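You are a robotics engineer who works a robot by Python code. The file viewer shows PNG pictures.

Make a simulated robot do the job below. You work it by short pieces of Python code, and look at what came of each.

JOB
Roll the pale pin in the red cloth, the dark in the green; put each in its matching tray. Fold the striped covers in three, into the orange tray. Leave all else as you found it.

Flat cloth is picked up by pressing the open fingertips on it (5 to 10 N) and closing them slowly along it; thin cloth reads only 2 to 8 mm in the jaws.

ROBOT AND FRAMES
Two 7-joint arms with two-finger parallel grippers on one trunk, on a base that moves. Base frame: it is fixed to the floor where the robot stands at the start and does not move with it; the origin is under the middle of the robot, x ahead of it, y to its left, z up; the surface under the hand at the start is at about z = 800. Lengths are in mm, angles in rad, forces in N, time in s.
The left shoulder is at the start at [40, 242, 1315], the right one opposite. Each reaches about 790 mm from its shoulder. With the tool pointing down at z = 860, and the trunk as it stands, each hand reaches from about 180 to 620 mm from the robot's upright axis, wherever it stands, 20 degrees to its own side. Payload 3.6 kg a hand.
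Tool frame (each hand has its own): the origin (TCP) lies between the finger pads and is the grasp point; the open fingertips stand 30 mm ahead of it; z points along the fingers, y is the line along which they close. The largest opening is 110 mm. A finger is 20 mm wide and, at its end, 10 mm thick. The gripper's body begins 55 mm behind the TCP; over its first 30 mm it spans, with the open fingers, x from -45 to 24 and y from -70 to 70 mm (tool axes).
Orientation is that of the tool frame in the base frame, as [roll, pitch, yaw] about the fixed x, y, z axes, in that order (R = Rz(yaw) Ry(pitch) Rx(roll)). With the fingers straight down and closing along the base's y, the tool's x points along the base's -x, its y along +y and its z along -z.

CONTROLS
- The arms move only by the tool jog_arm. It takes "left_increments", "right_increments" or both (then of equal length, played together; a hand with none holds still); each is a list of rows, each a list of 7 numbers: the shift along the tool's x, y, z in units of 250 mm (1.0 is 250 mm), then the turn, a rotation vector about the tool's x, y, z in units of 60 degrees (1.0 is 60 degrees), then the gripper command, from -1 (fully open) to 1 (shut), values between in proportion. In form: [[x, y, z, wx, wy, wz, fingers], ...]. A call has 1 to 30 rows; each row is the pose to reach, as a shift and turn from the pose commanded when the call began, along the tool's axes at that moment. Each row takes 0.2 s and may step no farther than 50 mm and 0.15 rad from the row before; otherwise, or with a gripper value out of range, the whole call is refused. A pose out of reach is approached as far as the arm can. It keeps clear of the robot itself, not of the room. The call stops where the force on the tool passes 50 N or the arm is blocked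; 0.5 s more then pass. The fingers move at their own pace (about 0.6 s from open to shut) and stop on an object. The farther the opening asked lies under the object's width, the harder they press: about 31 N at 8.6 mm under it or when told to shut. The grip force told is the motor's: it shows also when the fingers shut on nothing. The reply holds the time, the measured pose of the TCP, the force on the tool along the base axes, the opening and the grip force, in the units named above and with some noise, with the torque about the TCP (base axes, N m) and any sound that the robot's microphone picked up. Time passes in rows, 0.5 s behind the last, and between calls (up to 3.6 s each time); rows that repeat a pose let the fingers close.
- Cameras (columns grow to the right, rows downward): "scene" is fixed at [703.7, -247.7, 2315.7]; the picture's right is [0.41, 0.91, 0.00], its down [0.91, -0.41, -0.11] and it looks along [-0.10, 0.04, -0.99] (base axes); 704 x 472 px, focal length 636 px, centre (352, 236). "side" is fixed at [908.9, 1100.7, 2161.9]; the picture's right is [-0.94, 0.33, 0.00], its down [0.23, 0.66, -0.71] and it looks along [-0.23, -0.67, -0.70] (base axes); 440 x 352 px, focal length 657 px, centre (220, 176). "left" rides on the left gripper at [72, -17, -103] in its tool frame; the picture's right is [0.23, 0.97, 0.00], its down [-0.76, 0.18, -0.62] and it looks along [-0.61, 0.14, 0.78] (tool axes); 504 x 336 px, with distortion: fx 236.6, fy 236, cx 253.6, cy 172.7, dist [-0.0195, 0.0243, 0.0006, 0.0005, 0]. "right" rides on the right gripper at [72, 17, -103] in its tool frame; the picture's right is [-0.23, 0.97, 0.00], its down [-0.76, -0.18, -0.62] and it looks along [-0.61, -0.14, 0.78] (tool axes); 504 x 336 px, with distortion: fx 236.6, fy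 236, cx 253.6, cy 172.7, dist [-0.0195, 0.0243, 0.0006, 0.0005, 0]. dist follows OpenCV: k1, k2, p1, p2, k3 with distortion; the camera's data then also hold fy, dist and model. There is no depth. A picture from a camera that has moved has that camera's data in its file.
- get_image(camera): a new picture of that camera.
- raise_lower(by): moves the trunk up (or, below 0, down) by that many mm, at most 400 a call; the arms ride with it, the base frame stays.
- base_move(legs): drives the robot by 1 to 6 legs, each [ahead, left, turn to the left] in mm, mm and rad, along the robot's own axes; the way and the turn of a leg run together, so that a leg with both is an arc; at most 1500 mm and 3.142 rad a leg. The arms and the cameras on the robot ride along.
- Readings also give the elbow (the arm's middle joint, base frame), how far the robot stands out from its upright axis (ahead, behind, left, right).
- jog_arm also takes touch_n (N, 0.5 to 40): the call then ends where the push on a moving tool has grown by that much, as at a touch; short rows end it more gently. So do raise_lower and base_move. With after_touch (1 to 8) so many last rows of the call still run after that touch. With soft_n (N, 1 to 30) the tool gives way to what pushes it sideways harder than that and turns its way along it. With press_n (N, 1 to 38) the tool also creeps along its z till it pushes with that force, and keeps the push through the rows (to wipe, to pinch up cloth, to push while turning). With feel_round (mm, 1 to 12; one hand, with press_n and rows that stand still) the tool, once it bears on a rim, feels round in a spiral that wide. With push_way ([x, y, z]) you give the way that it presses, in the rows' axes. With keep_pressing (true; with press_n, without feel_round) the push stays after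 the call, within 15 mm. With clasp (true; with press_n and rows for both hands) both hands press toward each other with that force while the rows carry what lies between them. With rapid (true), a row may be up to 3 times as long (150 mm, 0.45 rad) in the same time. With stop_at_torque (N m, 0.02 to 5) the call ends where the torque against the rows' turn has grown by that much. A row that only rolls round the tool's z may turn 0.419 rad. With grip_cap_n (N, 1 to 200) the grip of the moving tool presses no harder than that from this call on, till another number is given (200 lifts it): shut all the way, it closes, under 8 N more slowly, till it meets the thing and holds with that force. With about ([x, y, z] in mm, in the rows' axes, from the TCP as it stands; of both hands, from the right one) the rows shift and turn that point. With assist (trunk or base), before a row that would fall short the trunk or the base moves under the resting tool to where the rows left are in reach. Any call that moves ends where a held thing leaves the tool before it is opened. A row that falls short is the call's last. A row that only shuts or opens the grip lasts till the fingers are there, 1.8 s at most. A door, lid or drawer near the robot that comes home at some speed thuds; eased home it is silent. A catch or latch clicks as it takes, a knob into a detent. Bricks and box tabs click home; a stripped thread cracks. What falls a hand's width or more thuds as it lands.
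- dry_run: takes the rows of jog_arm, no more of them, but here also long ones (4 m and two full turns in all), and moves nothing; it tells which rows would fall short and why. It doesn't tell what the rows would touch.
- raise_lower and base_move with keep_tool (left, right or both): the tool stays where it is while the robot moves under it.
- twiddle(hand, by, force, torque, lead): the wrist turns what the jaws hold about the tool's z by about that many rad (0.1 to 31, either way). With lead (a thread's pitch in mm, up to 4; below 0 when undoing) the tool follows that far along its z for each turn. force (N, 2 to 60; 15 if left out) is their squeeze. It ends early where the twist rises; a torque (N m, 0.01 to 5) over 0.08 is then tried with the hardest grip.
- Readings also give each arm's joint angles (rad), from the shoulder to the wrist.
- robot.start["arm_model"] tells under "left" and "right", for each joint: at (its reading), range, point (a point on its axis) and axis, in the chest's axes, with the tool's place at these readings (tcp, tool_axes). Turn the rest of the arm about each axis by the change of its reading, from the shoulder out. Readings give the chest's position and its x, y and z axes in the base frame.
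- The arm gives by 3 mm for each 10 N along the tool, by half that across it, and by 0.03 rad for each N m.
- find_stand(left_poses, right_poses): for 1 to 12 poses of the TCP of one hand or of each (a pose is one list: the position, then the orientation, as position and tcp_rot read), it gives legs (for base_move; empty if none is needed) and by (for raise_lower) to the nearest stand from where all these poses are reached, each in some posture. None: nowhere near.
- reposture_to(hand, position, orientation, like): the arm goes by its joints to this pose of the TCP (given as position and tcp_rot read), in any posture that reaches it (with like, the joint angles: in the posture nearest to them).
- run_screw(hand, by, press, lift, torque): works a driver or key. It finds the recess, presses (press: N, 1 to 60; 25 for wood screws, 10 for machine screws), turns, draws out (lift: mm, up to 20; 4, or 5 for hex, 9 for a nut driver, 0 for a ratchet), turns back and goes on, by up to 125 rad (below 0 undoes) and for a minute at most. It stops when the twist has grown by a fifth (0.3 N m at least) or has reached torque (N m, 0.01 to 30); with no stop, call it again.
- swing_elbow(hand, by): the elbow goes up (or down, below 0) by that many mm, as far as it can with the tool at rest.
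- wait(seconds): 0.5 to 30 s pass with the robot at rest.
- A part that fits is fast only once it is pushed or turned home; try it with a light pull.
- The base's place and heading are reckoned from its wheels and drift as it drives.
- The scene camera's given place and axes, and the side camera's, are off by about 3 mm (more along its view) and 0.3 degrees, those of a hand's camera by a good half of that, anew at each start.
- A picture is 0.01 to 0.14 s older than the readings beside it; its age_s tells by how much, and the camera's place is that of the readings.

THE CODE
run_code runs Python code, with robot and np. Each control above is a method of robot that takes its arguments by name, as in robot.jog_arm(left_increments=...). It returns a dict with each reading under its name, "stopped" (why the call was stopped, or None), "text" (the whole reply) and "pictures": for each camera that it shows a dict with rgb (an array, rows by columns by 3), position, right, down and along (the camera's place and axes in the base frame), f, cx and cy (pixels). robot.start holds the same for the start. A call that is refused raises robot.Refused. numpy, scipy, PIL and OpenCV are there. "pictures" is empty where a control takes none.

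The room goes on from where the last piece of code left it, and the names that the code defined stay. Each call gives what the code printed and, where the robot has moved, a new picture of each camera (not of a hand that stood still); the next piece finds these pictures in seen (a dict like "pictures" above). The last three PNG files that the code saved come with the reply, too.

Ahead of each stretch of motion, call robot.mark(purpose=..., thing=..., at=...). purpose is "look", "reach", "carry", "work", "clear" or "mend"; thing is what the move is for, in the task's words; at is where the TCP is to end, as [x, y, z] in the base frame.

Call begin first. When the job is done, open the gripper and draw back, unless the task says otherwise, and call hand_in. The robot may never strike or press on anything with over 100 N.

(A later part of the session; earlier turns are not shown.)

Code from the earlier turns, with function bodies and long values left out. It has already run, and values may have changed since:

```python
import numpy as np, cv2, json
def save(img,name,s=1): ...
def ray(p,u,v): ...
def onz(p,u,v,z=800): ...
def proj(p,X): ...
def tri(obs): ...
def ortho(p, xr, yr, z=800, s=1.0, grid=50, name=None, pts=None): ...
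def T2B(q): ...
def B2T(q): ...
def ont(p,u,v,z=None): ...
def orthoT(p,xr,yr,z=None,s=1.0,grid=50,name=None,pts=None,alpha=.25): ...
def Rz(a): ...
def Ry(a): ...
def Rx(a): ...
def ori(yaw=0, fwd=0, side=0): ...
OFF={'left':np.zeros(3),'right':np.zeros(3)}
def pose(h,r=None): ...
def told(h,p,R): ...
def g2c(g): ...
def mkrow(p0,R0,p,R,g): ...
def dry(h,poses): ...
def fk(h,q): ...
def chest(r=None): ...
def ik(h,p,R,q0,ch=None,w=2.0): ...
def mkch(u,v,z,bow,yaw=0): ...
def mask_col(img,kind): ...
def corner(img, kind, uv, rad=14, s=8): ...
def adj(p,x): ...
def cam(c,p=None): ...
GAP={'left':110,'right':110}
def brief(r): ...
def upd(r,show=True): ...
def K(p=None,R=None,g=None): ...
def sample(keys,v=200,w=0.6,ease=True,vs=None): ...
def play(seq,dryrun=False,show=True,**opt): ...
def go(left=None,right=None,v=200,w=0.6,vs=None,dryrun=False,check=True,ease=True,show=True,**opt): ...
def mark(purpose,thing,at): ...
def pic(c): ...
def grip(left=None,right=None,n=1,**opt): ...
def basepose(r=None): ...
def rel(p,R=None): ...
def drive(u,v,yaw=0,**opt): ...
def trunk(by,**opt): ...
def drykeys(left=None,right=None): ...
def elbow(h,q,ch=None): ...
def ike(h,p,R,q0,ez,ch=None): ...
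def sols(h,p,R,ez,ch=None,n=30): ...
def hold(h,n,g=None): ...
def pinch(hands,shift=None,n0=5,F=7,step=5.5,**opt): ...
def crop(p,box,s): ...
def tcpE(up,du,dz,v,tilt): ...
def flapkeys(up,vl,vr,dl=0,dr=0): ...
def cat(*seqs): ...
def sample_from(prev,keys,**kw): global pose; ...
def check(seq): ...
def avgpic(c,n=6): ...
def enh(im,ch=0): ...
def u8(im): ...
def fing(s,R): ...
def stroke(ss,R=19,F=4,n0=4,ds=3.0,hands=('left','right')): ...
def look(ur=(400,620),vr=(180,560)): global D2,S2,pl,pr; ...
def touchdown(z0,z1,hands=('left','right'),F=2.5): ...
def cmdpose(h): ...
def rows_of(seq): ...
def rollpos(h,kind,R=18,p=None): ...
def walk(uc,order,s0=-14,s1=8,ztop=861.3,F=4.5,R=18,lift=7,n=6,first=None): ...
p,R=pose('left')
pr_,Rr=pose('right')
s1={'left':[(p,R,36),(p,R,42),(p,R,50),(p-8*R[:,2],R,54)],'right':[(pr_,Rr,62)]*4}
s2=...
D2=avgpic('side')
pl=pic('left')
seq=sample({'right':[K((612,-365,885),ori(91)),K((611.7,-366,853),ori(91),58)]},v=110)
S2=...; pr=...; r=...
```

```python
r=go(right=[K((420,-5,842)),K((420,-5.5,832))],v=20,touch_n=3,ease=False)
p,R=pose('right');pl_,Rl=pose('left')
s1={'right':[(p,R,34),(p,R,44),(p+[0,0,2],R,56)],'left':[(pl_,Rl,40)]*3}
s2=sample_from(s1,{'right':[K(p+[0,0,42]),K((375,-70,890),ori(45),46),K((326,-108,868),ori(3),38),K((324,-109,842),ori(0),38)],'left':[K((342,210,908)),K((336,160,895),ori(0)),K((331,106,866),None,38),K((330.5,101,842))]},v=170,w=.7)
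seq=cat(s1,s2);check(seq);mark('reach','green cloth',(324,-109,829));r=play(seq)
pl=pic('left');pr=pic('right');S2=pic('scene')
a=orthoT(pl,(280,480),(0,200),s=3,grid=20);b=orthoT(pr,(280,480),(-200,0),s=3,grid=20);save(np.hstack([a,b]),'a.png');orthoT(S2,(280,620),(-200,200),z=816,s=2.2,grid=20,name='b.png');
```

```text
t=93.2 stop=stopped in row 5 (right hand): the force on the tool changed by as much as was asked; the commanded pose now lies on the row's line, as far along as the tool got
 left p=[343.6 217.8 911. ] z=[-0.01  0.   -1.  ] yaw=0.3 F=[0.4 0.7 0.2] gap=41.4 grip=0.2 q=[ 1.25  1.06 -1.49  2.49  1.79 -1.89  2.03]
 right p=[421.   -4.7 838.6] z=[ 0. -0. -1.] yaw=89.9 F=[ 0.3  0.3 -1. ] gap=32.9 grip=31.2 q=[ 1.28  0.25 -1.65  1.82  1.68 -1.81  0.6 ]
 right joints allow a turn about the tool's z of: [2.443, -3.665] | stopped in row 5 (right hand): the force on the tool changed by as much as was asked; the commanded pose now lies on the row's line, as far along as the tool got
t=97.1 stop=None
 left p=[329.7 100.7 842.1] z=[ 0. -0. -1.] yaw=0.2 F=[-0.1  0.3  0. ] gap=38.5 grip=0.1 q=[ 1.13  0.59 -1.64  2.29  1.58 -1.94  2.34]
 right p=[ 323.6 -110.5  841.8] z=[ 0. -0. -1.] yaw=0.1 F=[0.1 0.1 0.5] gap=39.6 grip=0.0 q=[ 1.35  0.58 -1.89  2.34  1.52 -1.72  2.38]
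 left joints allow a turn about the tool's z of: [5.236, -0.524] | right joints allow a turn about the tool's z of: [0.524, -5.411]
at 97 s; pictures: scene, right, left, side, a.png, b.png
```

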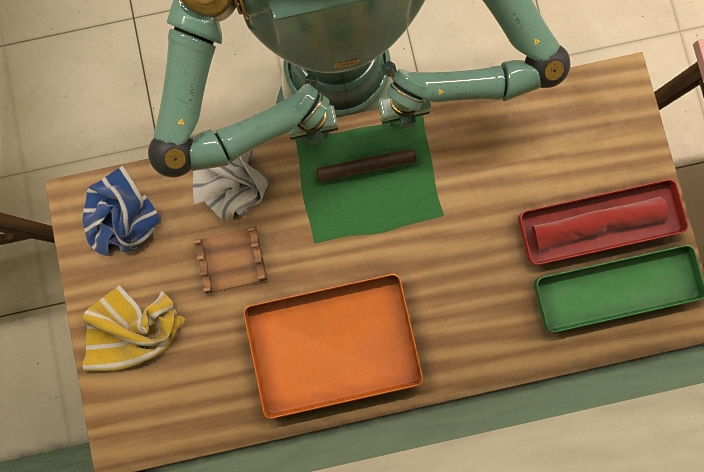

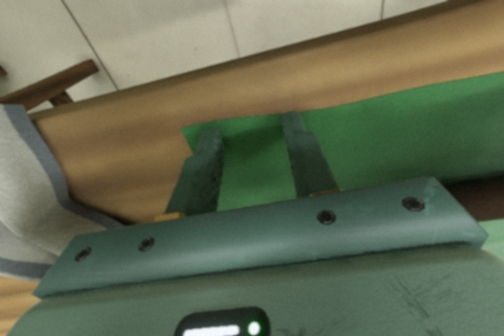

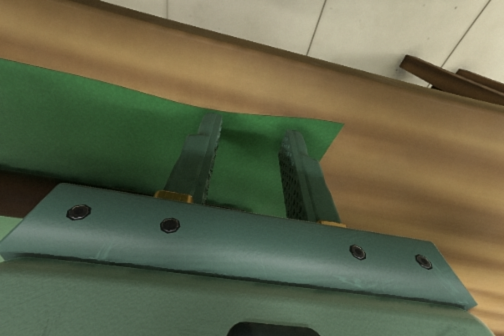

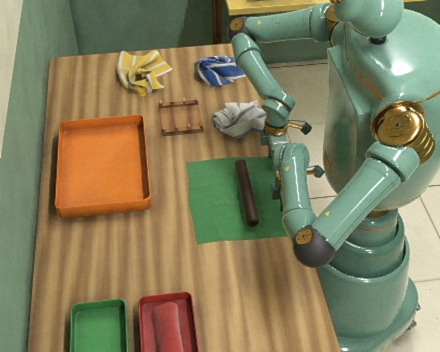

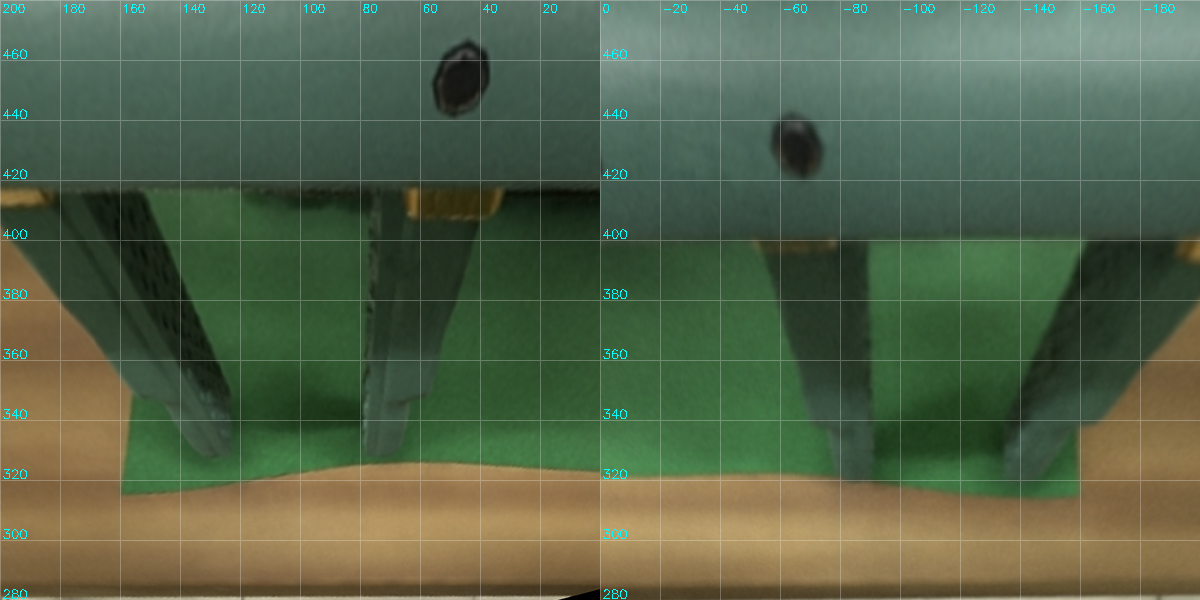

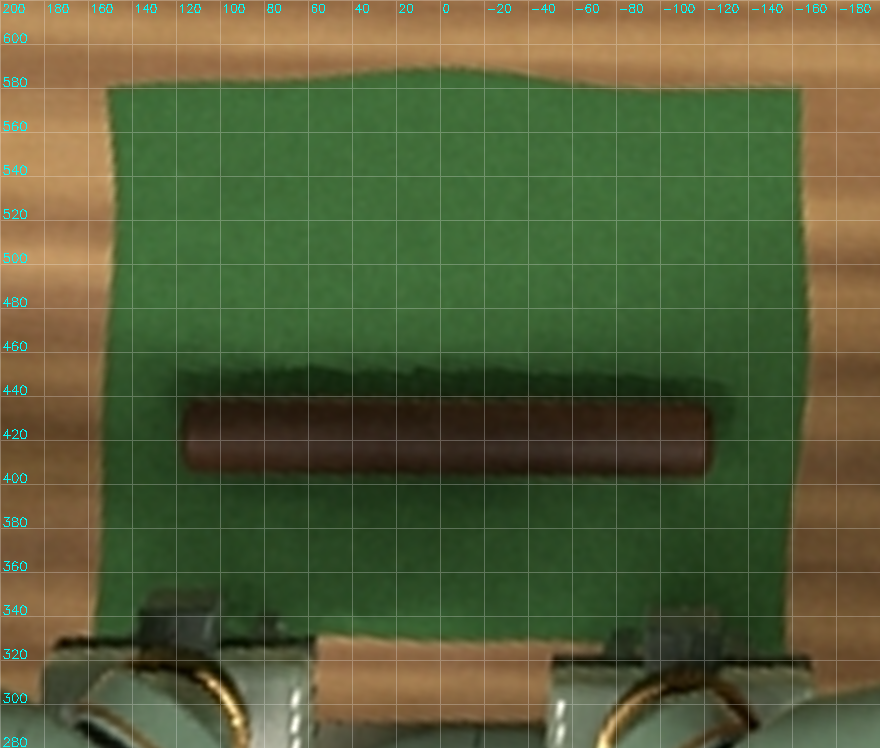

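```python
def pinch(hands,shift=None,n0=4,F=7,step=5.5,zto=None,**opt):
    seq={};g0=max(GAP[h] for h in hands);n=max(2,int(round((g0-9)/step)))
    for h in hands:
        p,R=pose(h);d=np.zeros(3) if shift is None else np.asarray(shift[h],float);L=[]
        if zto is not None:
            z=zto[h] if isinstance(zto,dict) else zto
            m=max(2,int(np.ceil(max(pose(k)[0][2]-(zto[k] if isinstance(zto,dict) else zto) for k in hands)/7)))
            L=[(np.array([p[0],p[1],a]),R,GAP[h]) for a in np.linspace(p[2],z,m+1)[1:]];p=L[-1][0]
        L+=[(p,R,GAP[h])]*n0
        for g in list(np.linspace(GAP[h],9,n+1)[1:])+[0]:
            L.append((p+d*min(1,(GAP[h]-g)/(GAP[h]-4)),R,g))
        L.append(L[-1]);seq[h]=L
    return play(seq,press_n=F,**opt)
r=pinch(['left','right'],{'left':(0,-14,0),'right':(0,14,0)},zto=833,n0=3)
look((280,620),(-200,200))
```

```text
t=99.9 stop=None
 left p=[330.7  87.2 828. ] z=[-0.    0.01 -1.  ] yaw=-0.1 F=[0.4 2.7 8.6] gap=6.7 grip=28.8 q=[ 1.11  0.53 -1.66  2.22  1.55 -1.93  2.33]
 right p=[323.6 -96.6 828.8] z=[ 0. -0. -1.] yaw=0.3 F=[ 0.6 -1.6  7.1] gap=6.7 grip=24.3 q=[ 1.32  0.52 -1.89  2.28  1.49 -1.72  2.39]
 left joints allow a turn about the tool's z of: [5.236, -0.698] | right joints allow a turn about the tool's z of: [0.524, -5.411]
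at 100 s; pictures: scene, right, left, side, a.png, b.png
```

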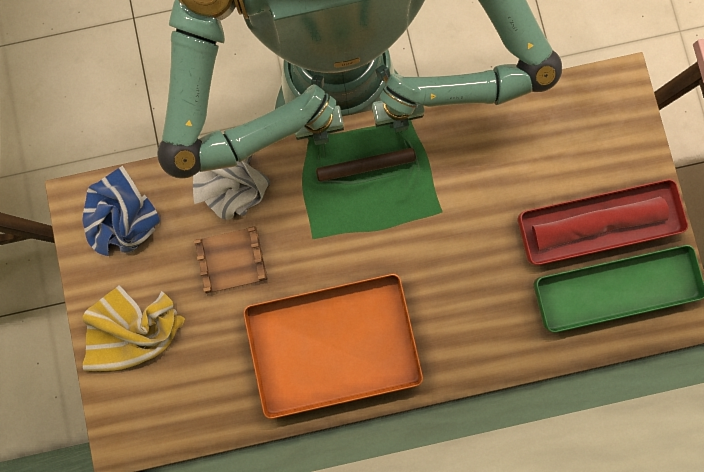

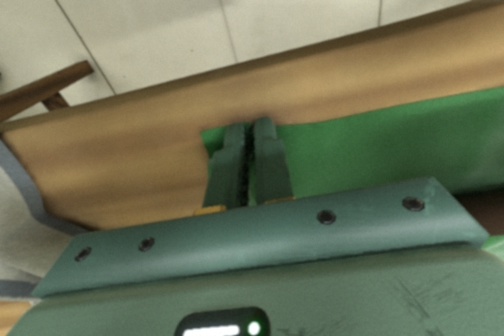

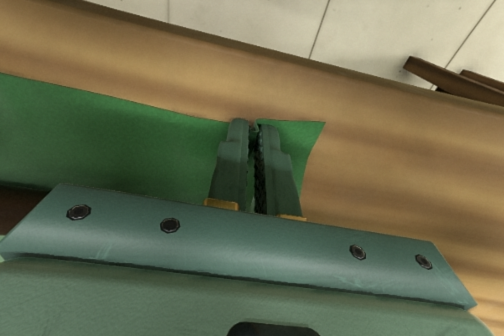

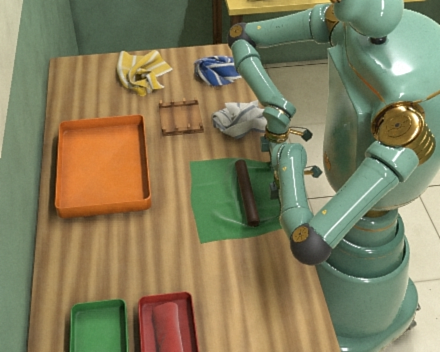

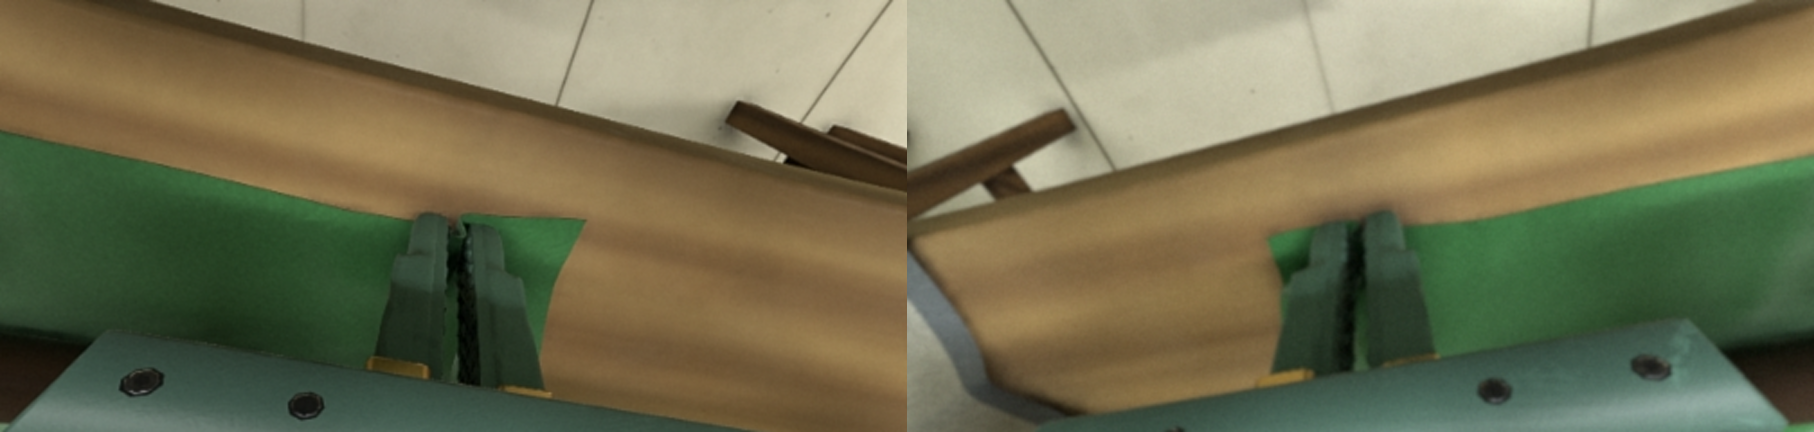

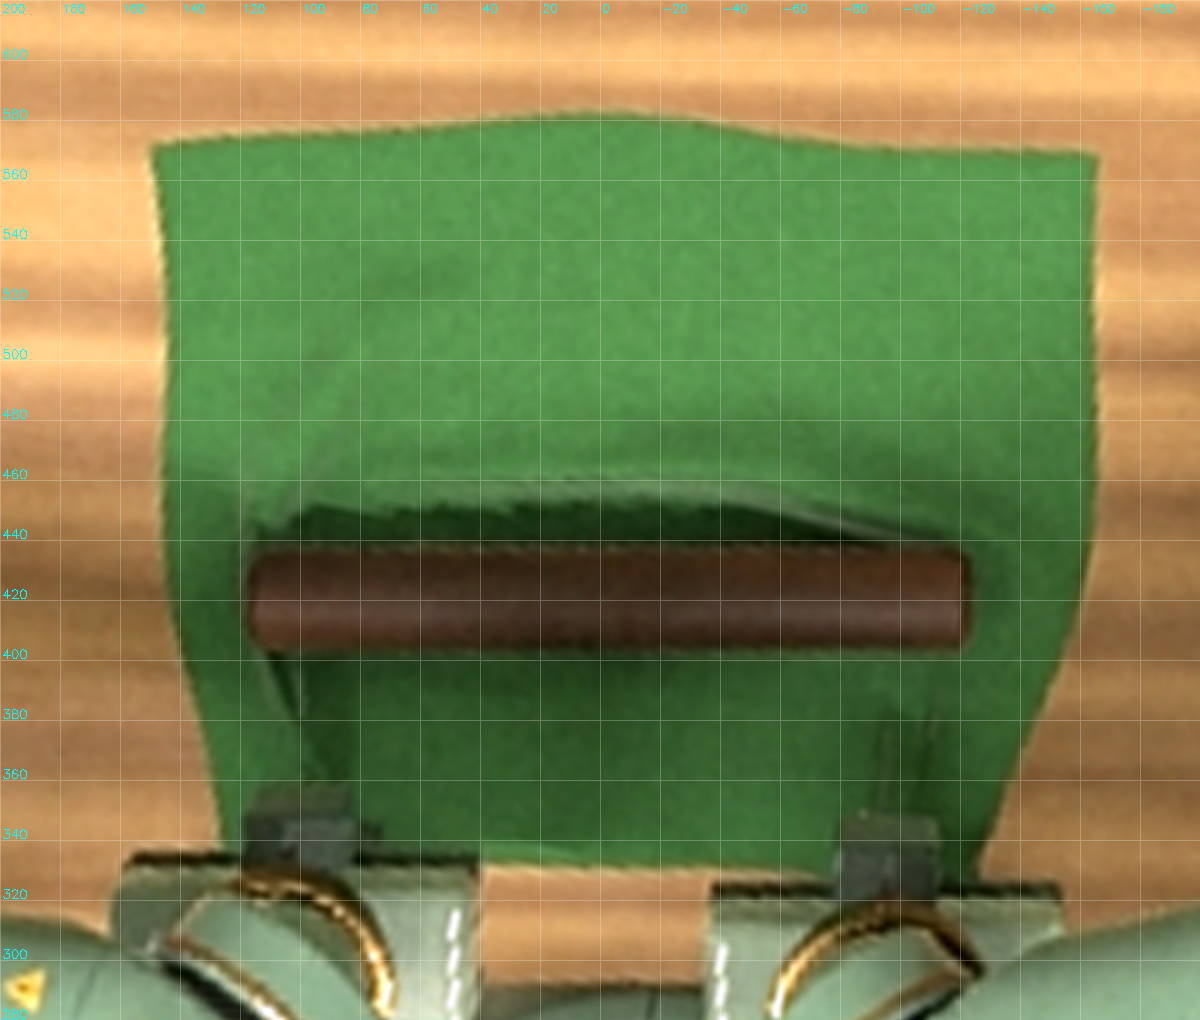

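```python
arc=[(-78,14,0),(-62,40,-3),(-32,60,-10),(4,60,-19),(32,47,-27),(54,32,-32),(66,19,-34)]
kl,kr=flapkeys(421,87,-96,0,-6)
mark('work','green cloth',kl[-1][0])
r=go(left=kl,right=kr,v=70,w=0.35)
look((360,620),(-200,200))
```

```text
t=103.5 stop=None
 left p=[494.8  87.7 849.5] z=[-0.56 -0.01 -0.83] yaw=0.1 F=[ 0.1 -0.3 -1. ] gap=6.7 grip=28.4 q=[ 1.31  0.24 -1.51  1.11  2.45 -2.17  1.64]
 right p=[495.4 -96.4 848. ] z=[-0.56  0.01 -0.83] yaw=-0.2 F=[ 0.4  0.1 -0.1] gap=6.7 grip=23.6 q=[ 1.42  0.28 -1.72  1.16  2.52 -1.99  1.53]
 left joints allow a turn about the tool's z of: [5.061, -1.745] | right joints allow a turn about the tool's z of: [1.745, -5.061]
at 104 s; pictures: scene, right, left, side, a.png, b.png
```

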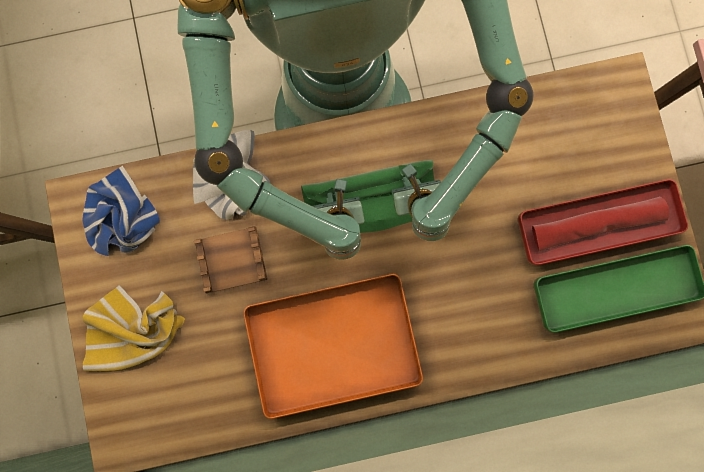

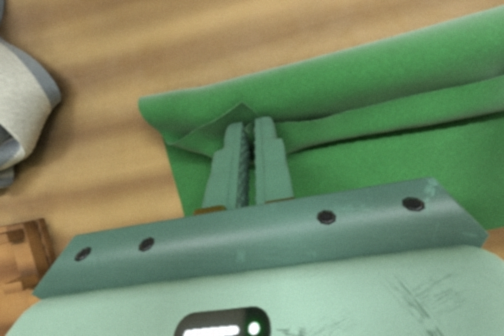

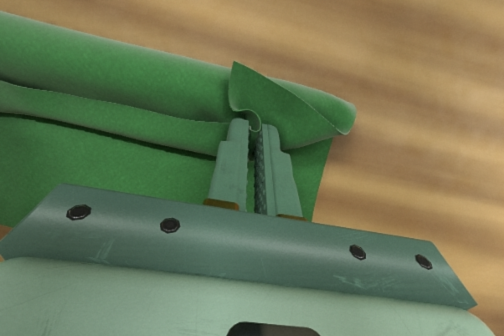

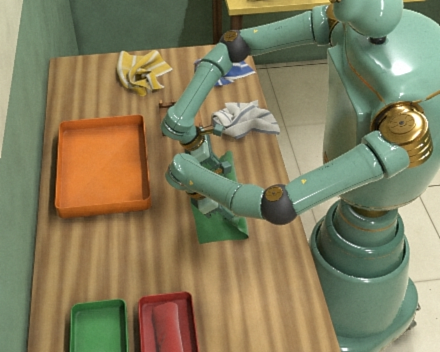

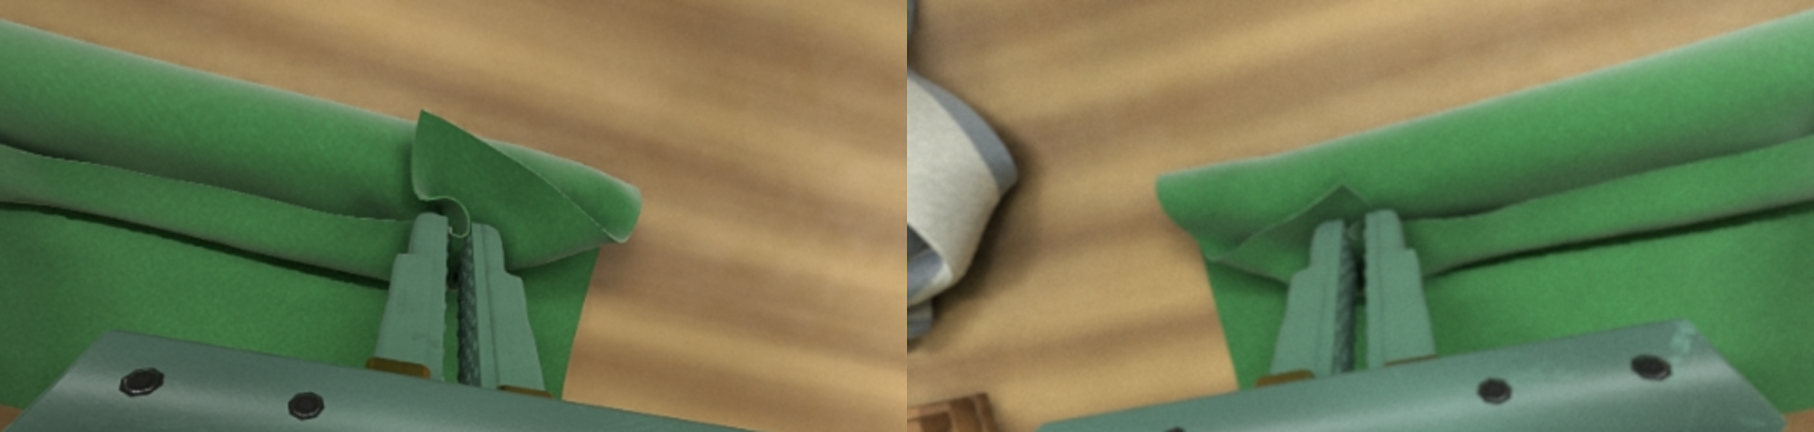

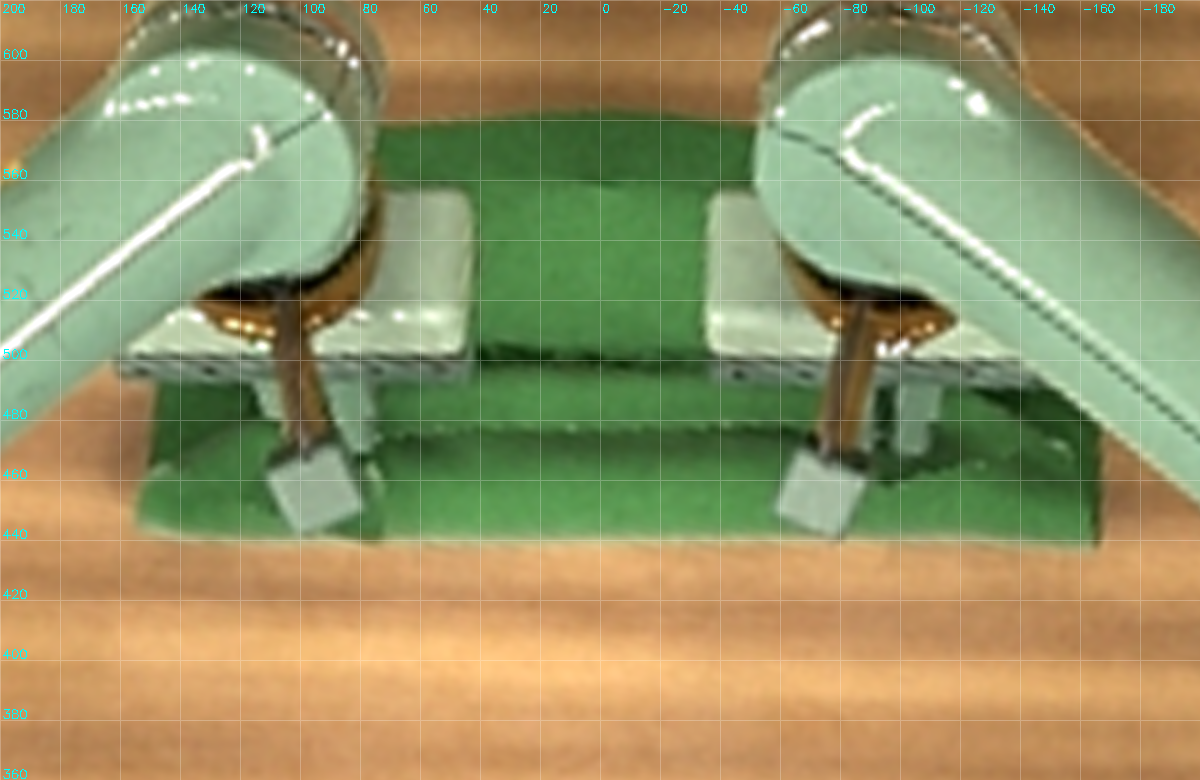

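```python
s1={}
for h in('left','right'):
    p,R=pose(h);s1[h]=[(p,R,18),(p+[2,0,0],R,32)]
pL,pR=pose('left')[0],pose('right')[0]
s2=sample_from(s1,{'left':[K(pL+[14,0,14]),K((492,83,890),ori(0,-16)),K((452,79,877),ori(0))],'right':[K(pR+[14,0,14]),K((492,-91,890),ori(0,-16)),K((451,-86,877),ori(0))]},v=110,w=.5)
seq=cat(s1,s2);check(seq)
mark('work','green cloth',(450,79,861))
r=play(seq)
look((360,620),(-200,200));print(rollpos('left','green'),rollpos('right','green'))
D2=avgpic('side');save(u8(crop(D2,(175,145,295,255),8)*1.3),'c.png')
```

```text
t=106.4 stop=None
 left p=[452.6  79.4 877.4] z=[ 0. -0. -1.] yaw=0.0 F=[0.  0.  0.3] gap=31.4 grip=0.0 q=[ 1.29  0.48 -1.5   1.91  1.79 -1.91  2.03]
 right p=[451.3 -86.3 877.2] z=[-0.  0. -1.] yaw=-0.1 F=[ 0.4 -0.3  0. ] gap=31.4 grip=0.0 q=[ 1.49  0.5  -1.74  1.95  1.79 -1.67  2.01]
 left joints allow a turn about the tool's z of: [5.236, -1.047] | right joints allow a turn about the tool's z of: [1.047, -5.061]
[456.7 456.7 456.7 456.7 456.7] [455.3 455.3 455.3 454.8 454.8]
at 106 s; pictures: scene, right, left, side, a.png, b.png, c.png
```

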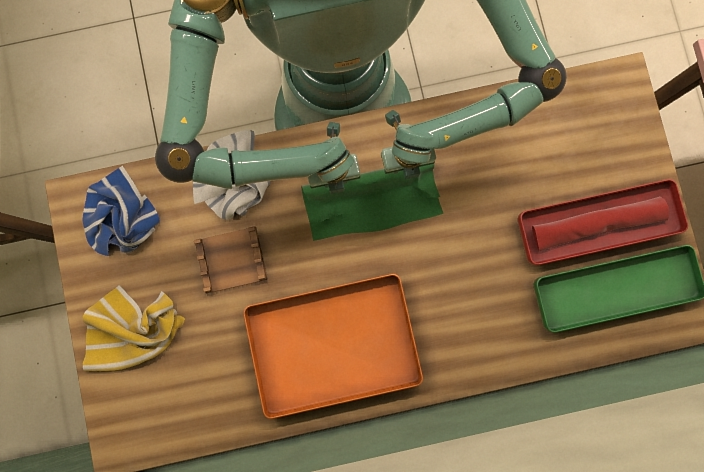

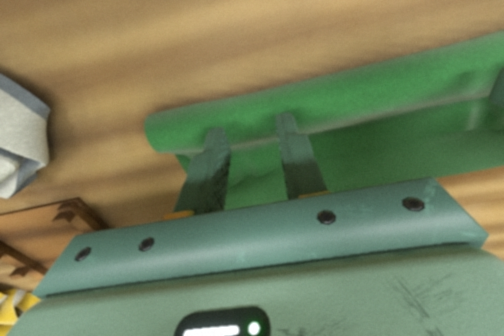

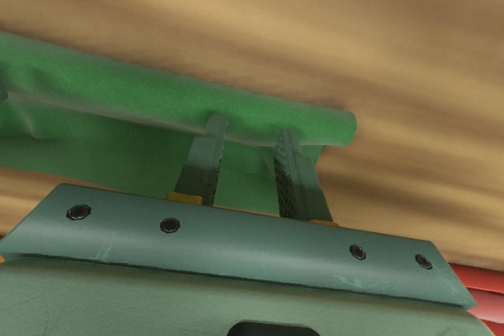

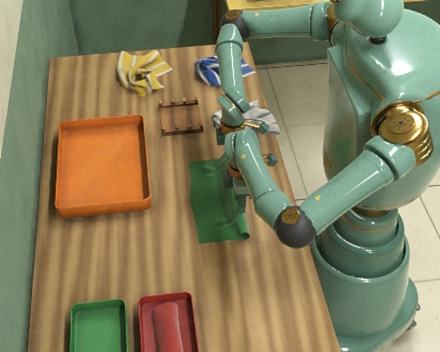

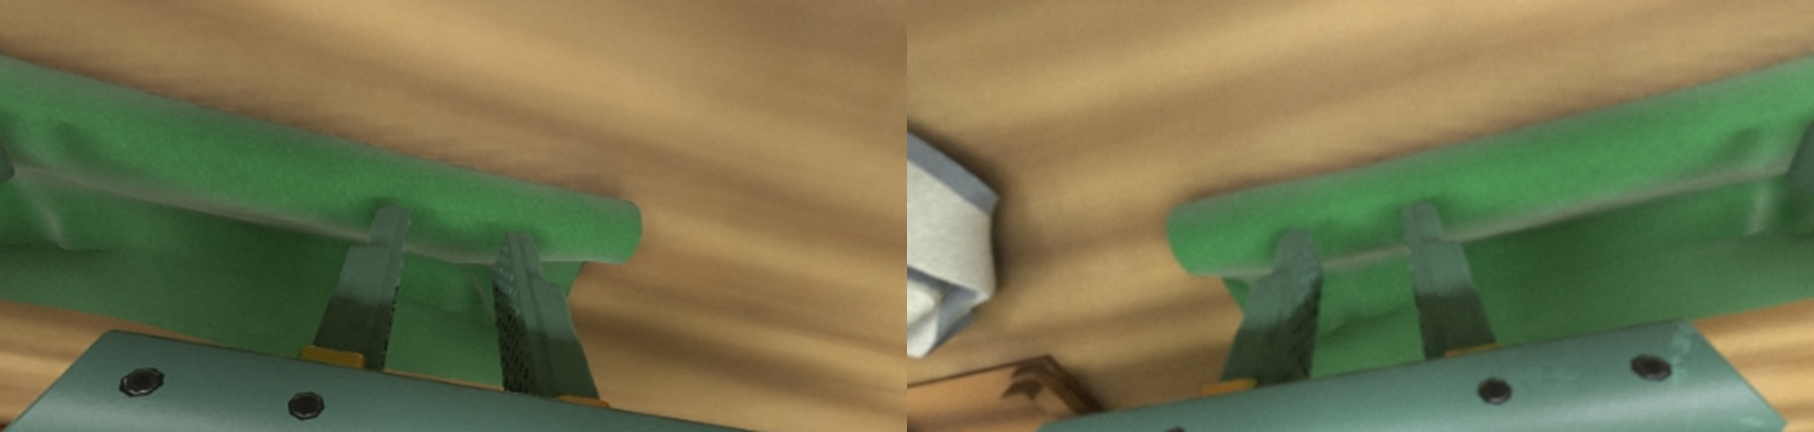

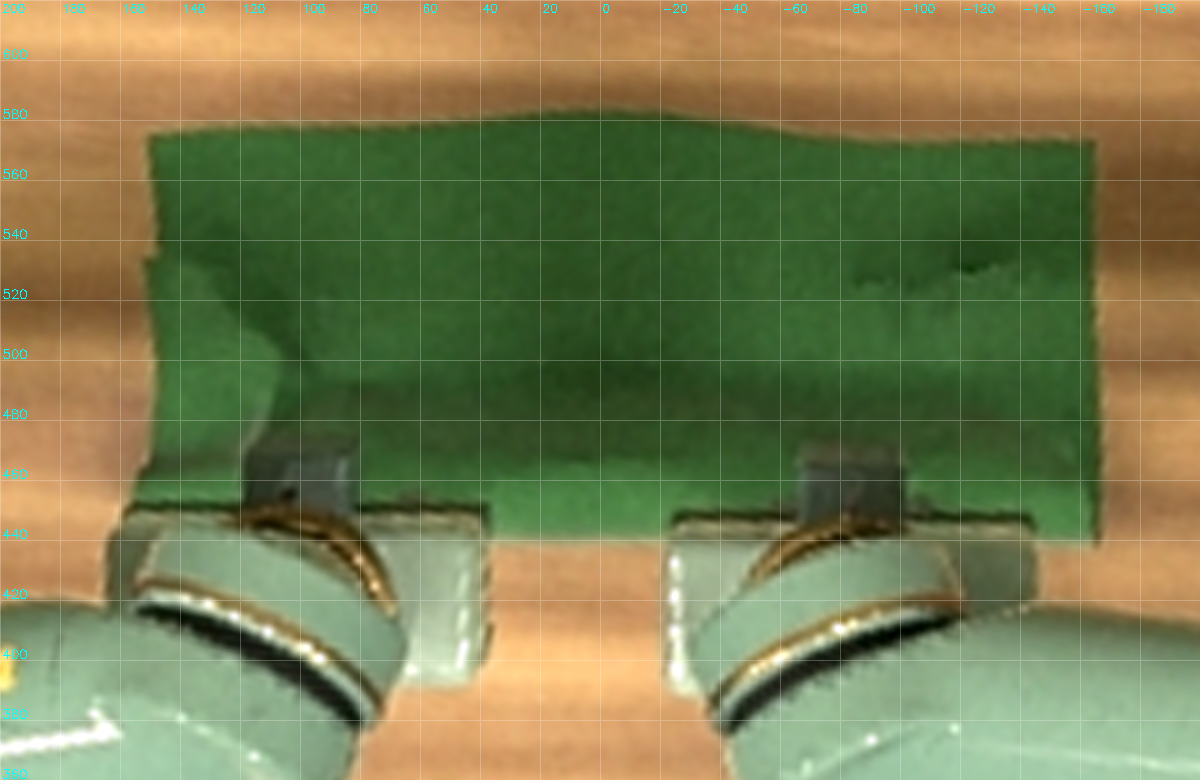

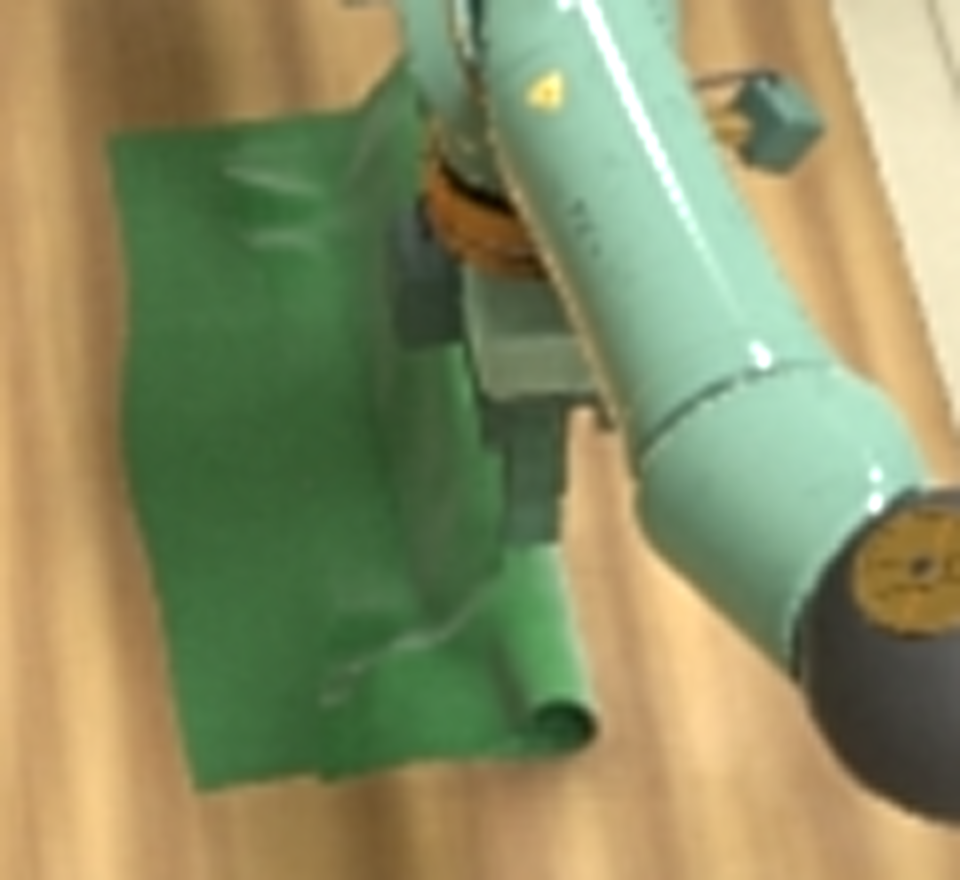

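```python
r=go(left=[K((468,79,874)),K((475,79,866))],right=[K((467,-86,874)),K((474,-86,866))],v=70,show=False)
r=touchdown(866,854)
r=stroke([17,-19],R=17.5,n0=2)
look((360,620),(-200,200));print(rollpos('left','green'),rollpos('right','green'))
D2=avgpic('side');save(u8(crop(D2,(175,145,295,255),8)*1.3),'c.png')
```

```text
t=108.8 stop=stopped in row 5 (right hand): the force on the tool changed by as much as was asked; the commanded pose now lies on the row's line, as far along as the tool got
 left p=[475.   79.  857.6] z=[-0. -0. -1.] yaw=-0.1 F=[ 0.4 -0.1  0.7] gap=31.4 grip=0.0 q=[ 1.25  0.45 -1.49  1.79  1.74 -1.87  1.92]
 right p=[474.4 -85.1 858.7] z=[-0. -0. -1.] yaw=-0.0 F=[ 0.1 -0.1  0. ] gap=31.4 grip=0.1 q=[ 1.45  0.47 -1.73  1.83  1.77 -1.64  1.91]
 left joints allow a turn about the tool's z of: [5.061, -1.047] | right joints allow a turn about the tool's z of: [1.047, -4.887] | stopped in row 5 (right hand): the force on the tool changed by as much as was asked; the commanded pose now lies on the row's line, as far along as the tool got
t=112.0 stop=None
 left p=[403.6  78.5 860.9] z=[ 0.  0. -1.] yaw=-0.1 F=[-0.1 -0.4  5.3] gap=31.4 grip=0.1 q=[ 1.25  0.5  -1.58  2.06  1.72 -1.89  2.16]
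 right p=[402.1 -85.  859.7] z=[ 0. -0. -1.] yaw=0.0 F=[-0.3 -0.3  3.2] gap=31.4 grip=0.6 q=[ 1.45  0.5  -1.8   2.09  1.69 -1.66  2.16]
 left joints allow a turn about the tool's z of: [5.236, -0.873] | right joints allow a turn about the tool's z of: [0.873, -5.236]
[417.8 417.8 417.8 417.8 417.3] [416.4 415.9 415.9 415.9 415.3]
at 112 s; pictures: scene, right, left, side, a.png, b.png, c.png
```

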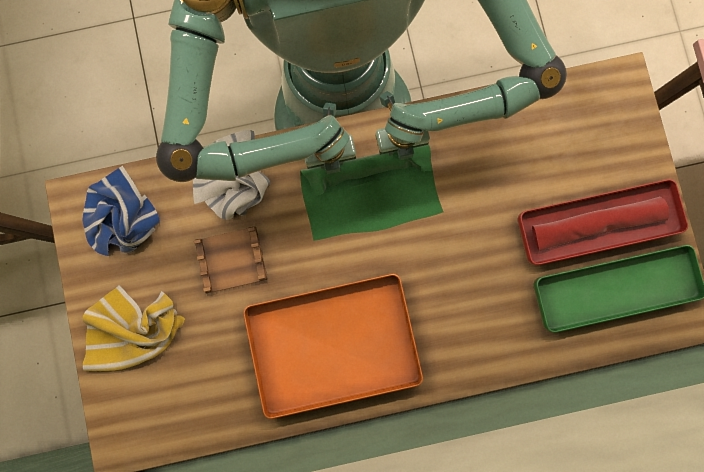

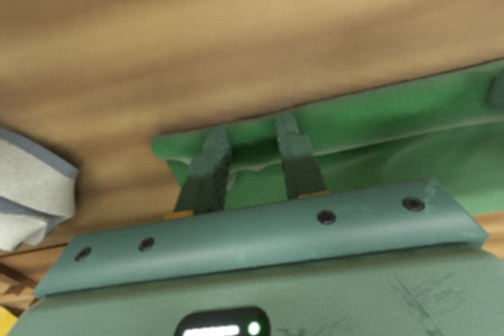

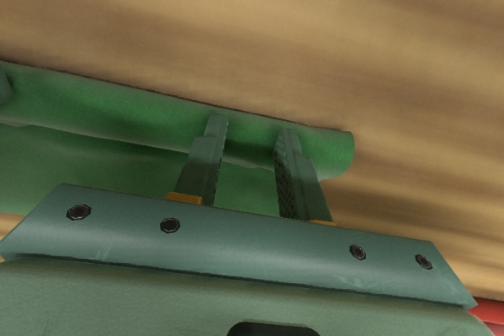

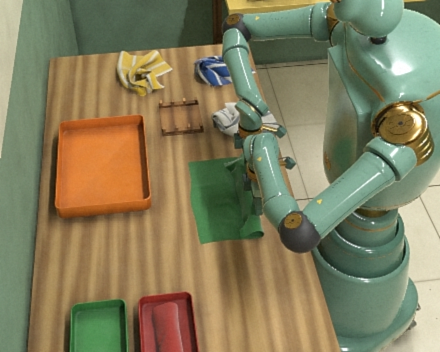

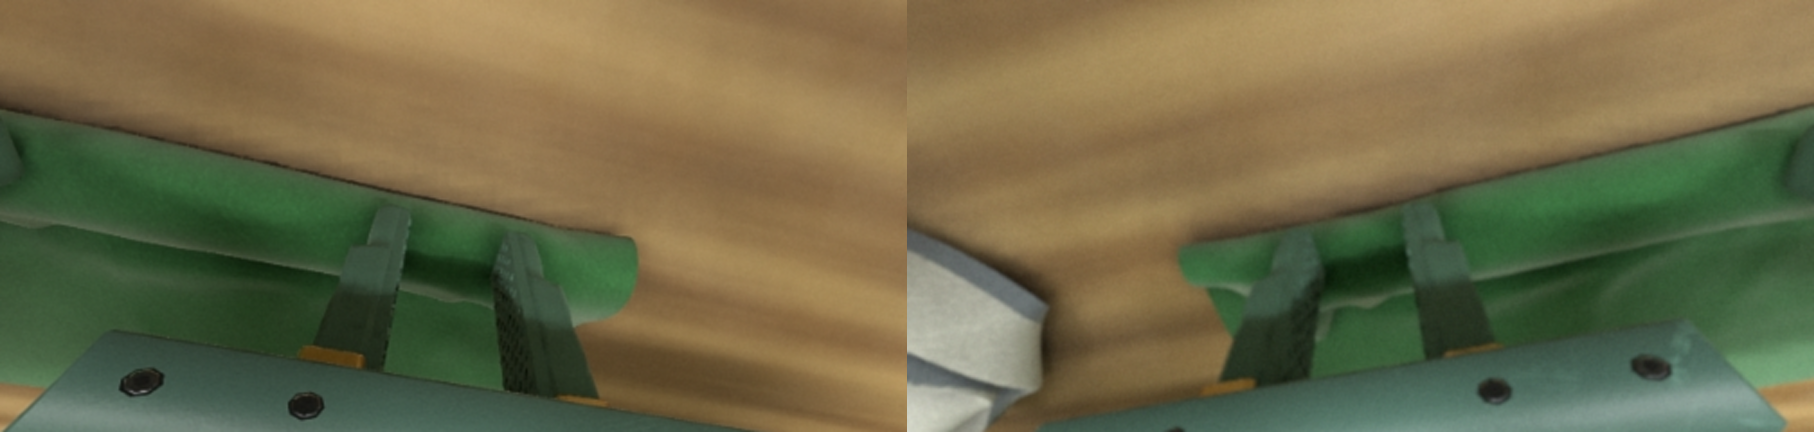

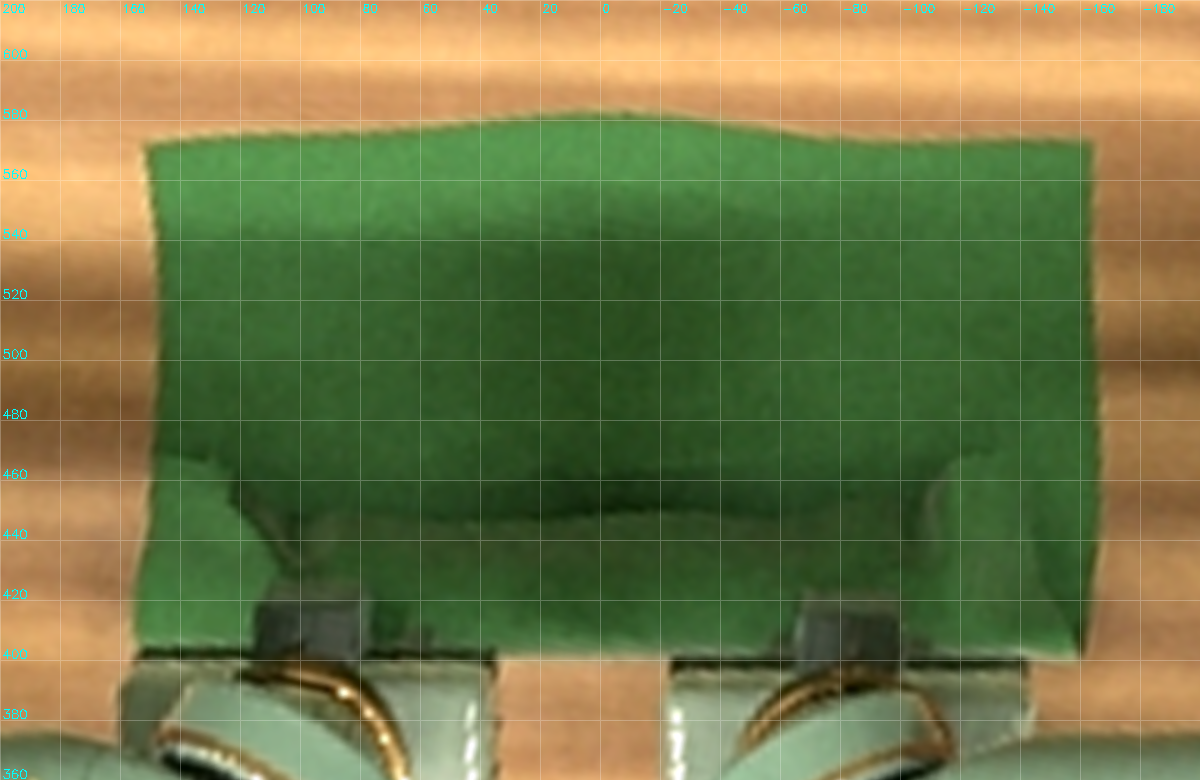

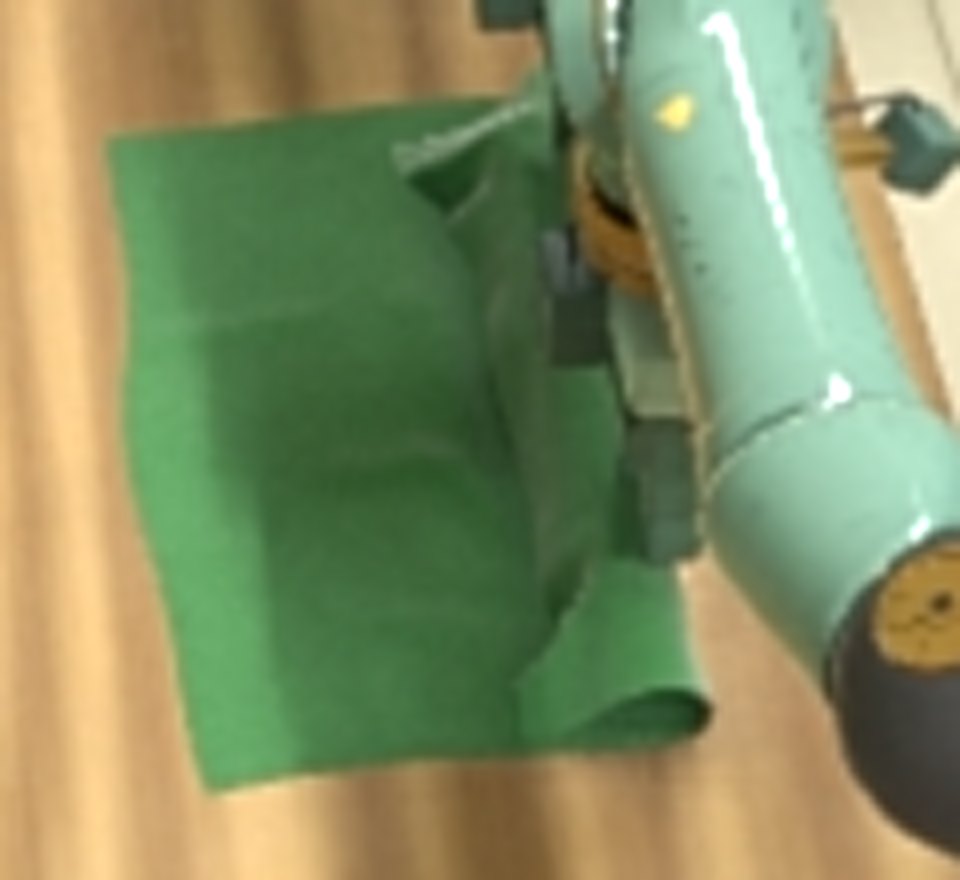

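```python
r=stroke([-16,8],R=17.5,n0=1)
look((360,620),(-200,200));print(rollpos('left','green'),rollpos('right','green'))
D2=avgpic('side');save(u8(crop(D2,(175,145,295,255),8)*1.3),'c.png')
```

```text
t=114.4 stop=None
 left p=[451.3  78.6 860.9] z=[-0.  0. -1.] yaw=-0.1 F=[0.3 0.1 4.4] gap=31.4 grip=0.2 q=[ 1.27  0.47 -1.53  1.88  1.75 -1.87  2.  ]
 right p=[450.5 -85.3 861. ] z=[-0. -0. -1.] yaw=-0.0 F=[0.1 0.3 3. ] gap=31.4 grip=0.0 q=[ 1.46  0.49 -1.76  1.92  1.75 -1.64  1.99]
 left joints allow a turn about the tool's z of: [5.061, -1.047] | right joints allow a turn about the tool's z of: [1.047, -5.061]
[441.6 441.6 441.6 441.6 441.6] [441.3 440.8 440.8 440.3 440.3]
at 115 s; pictures: scene, right, left, side, a.png, b.png, c.png
```

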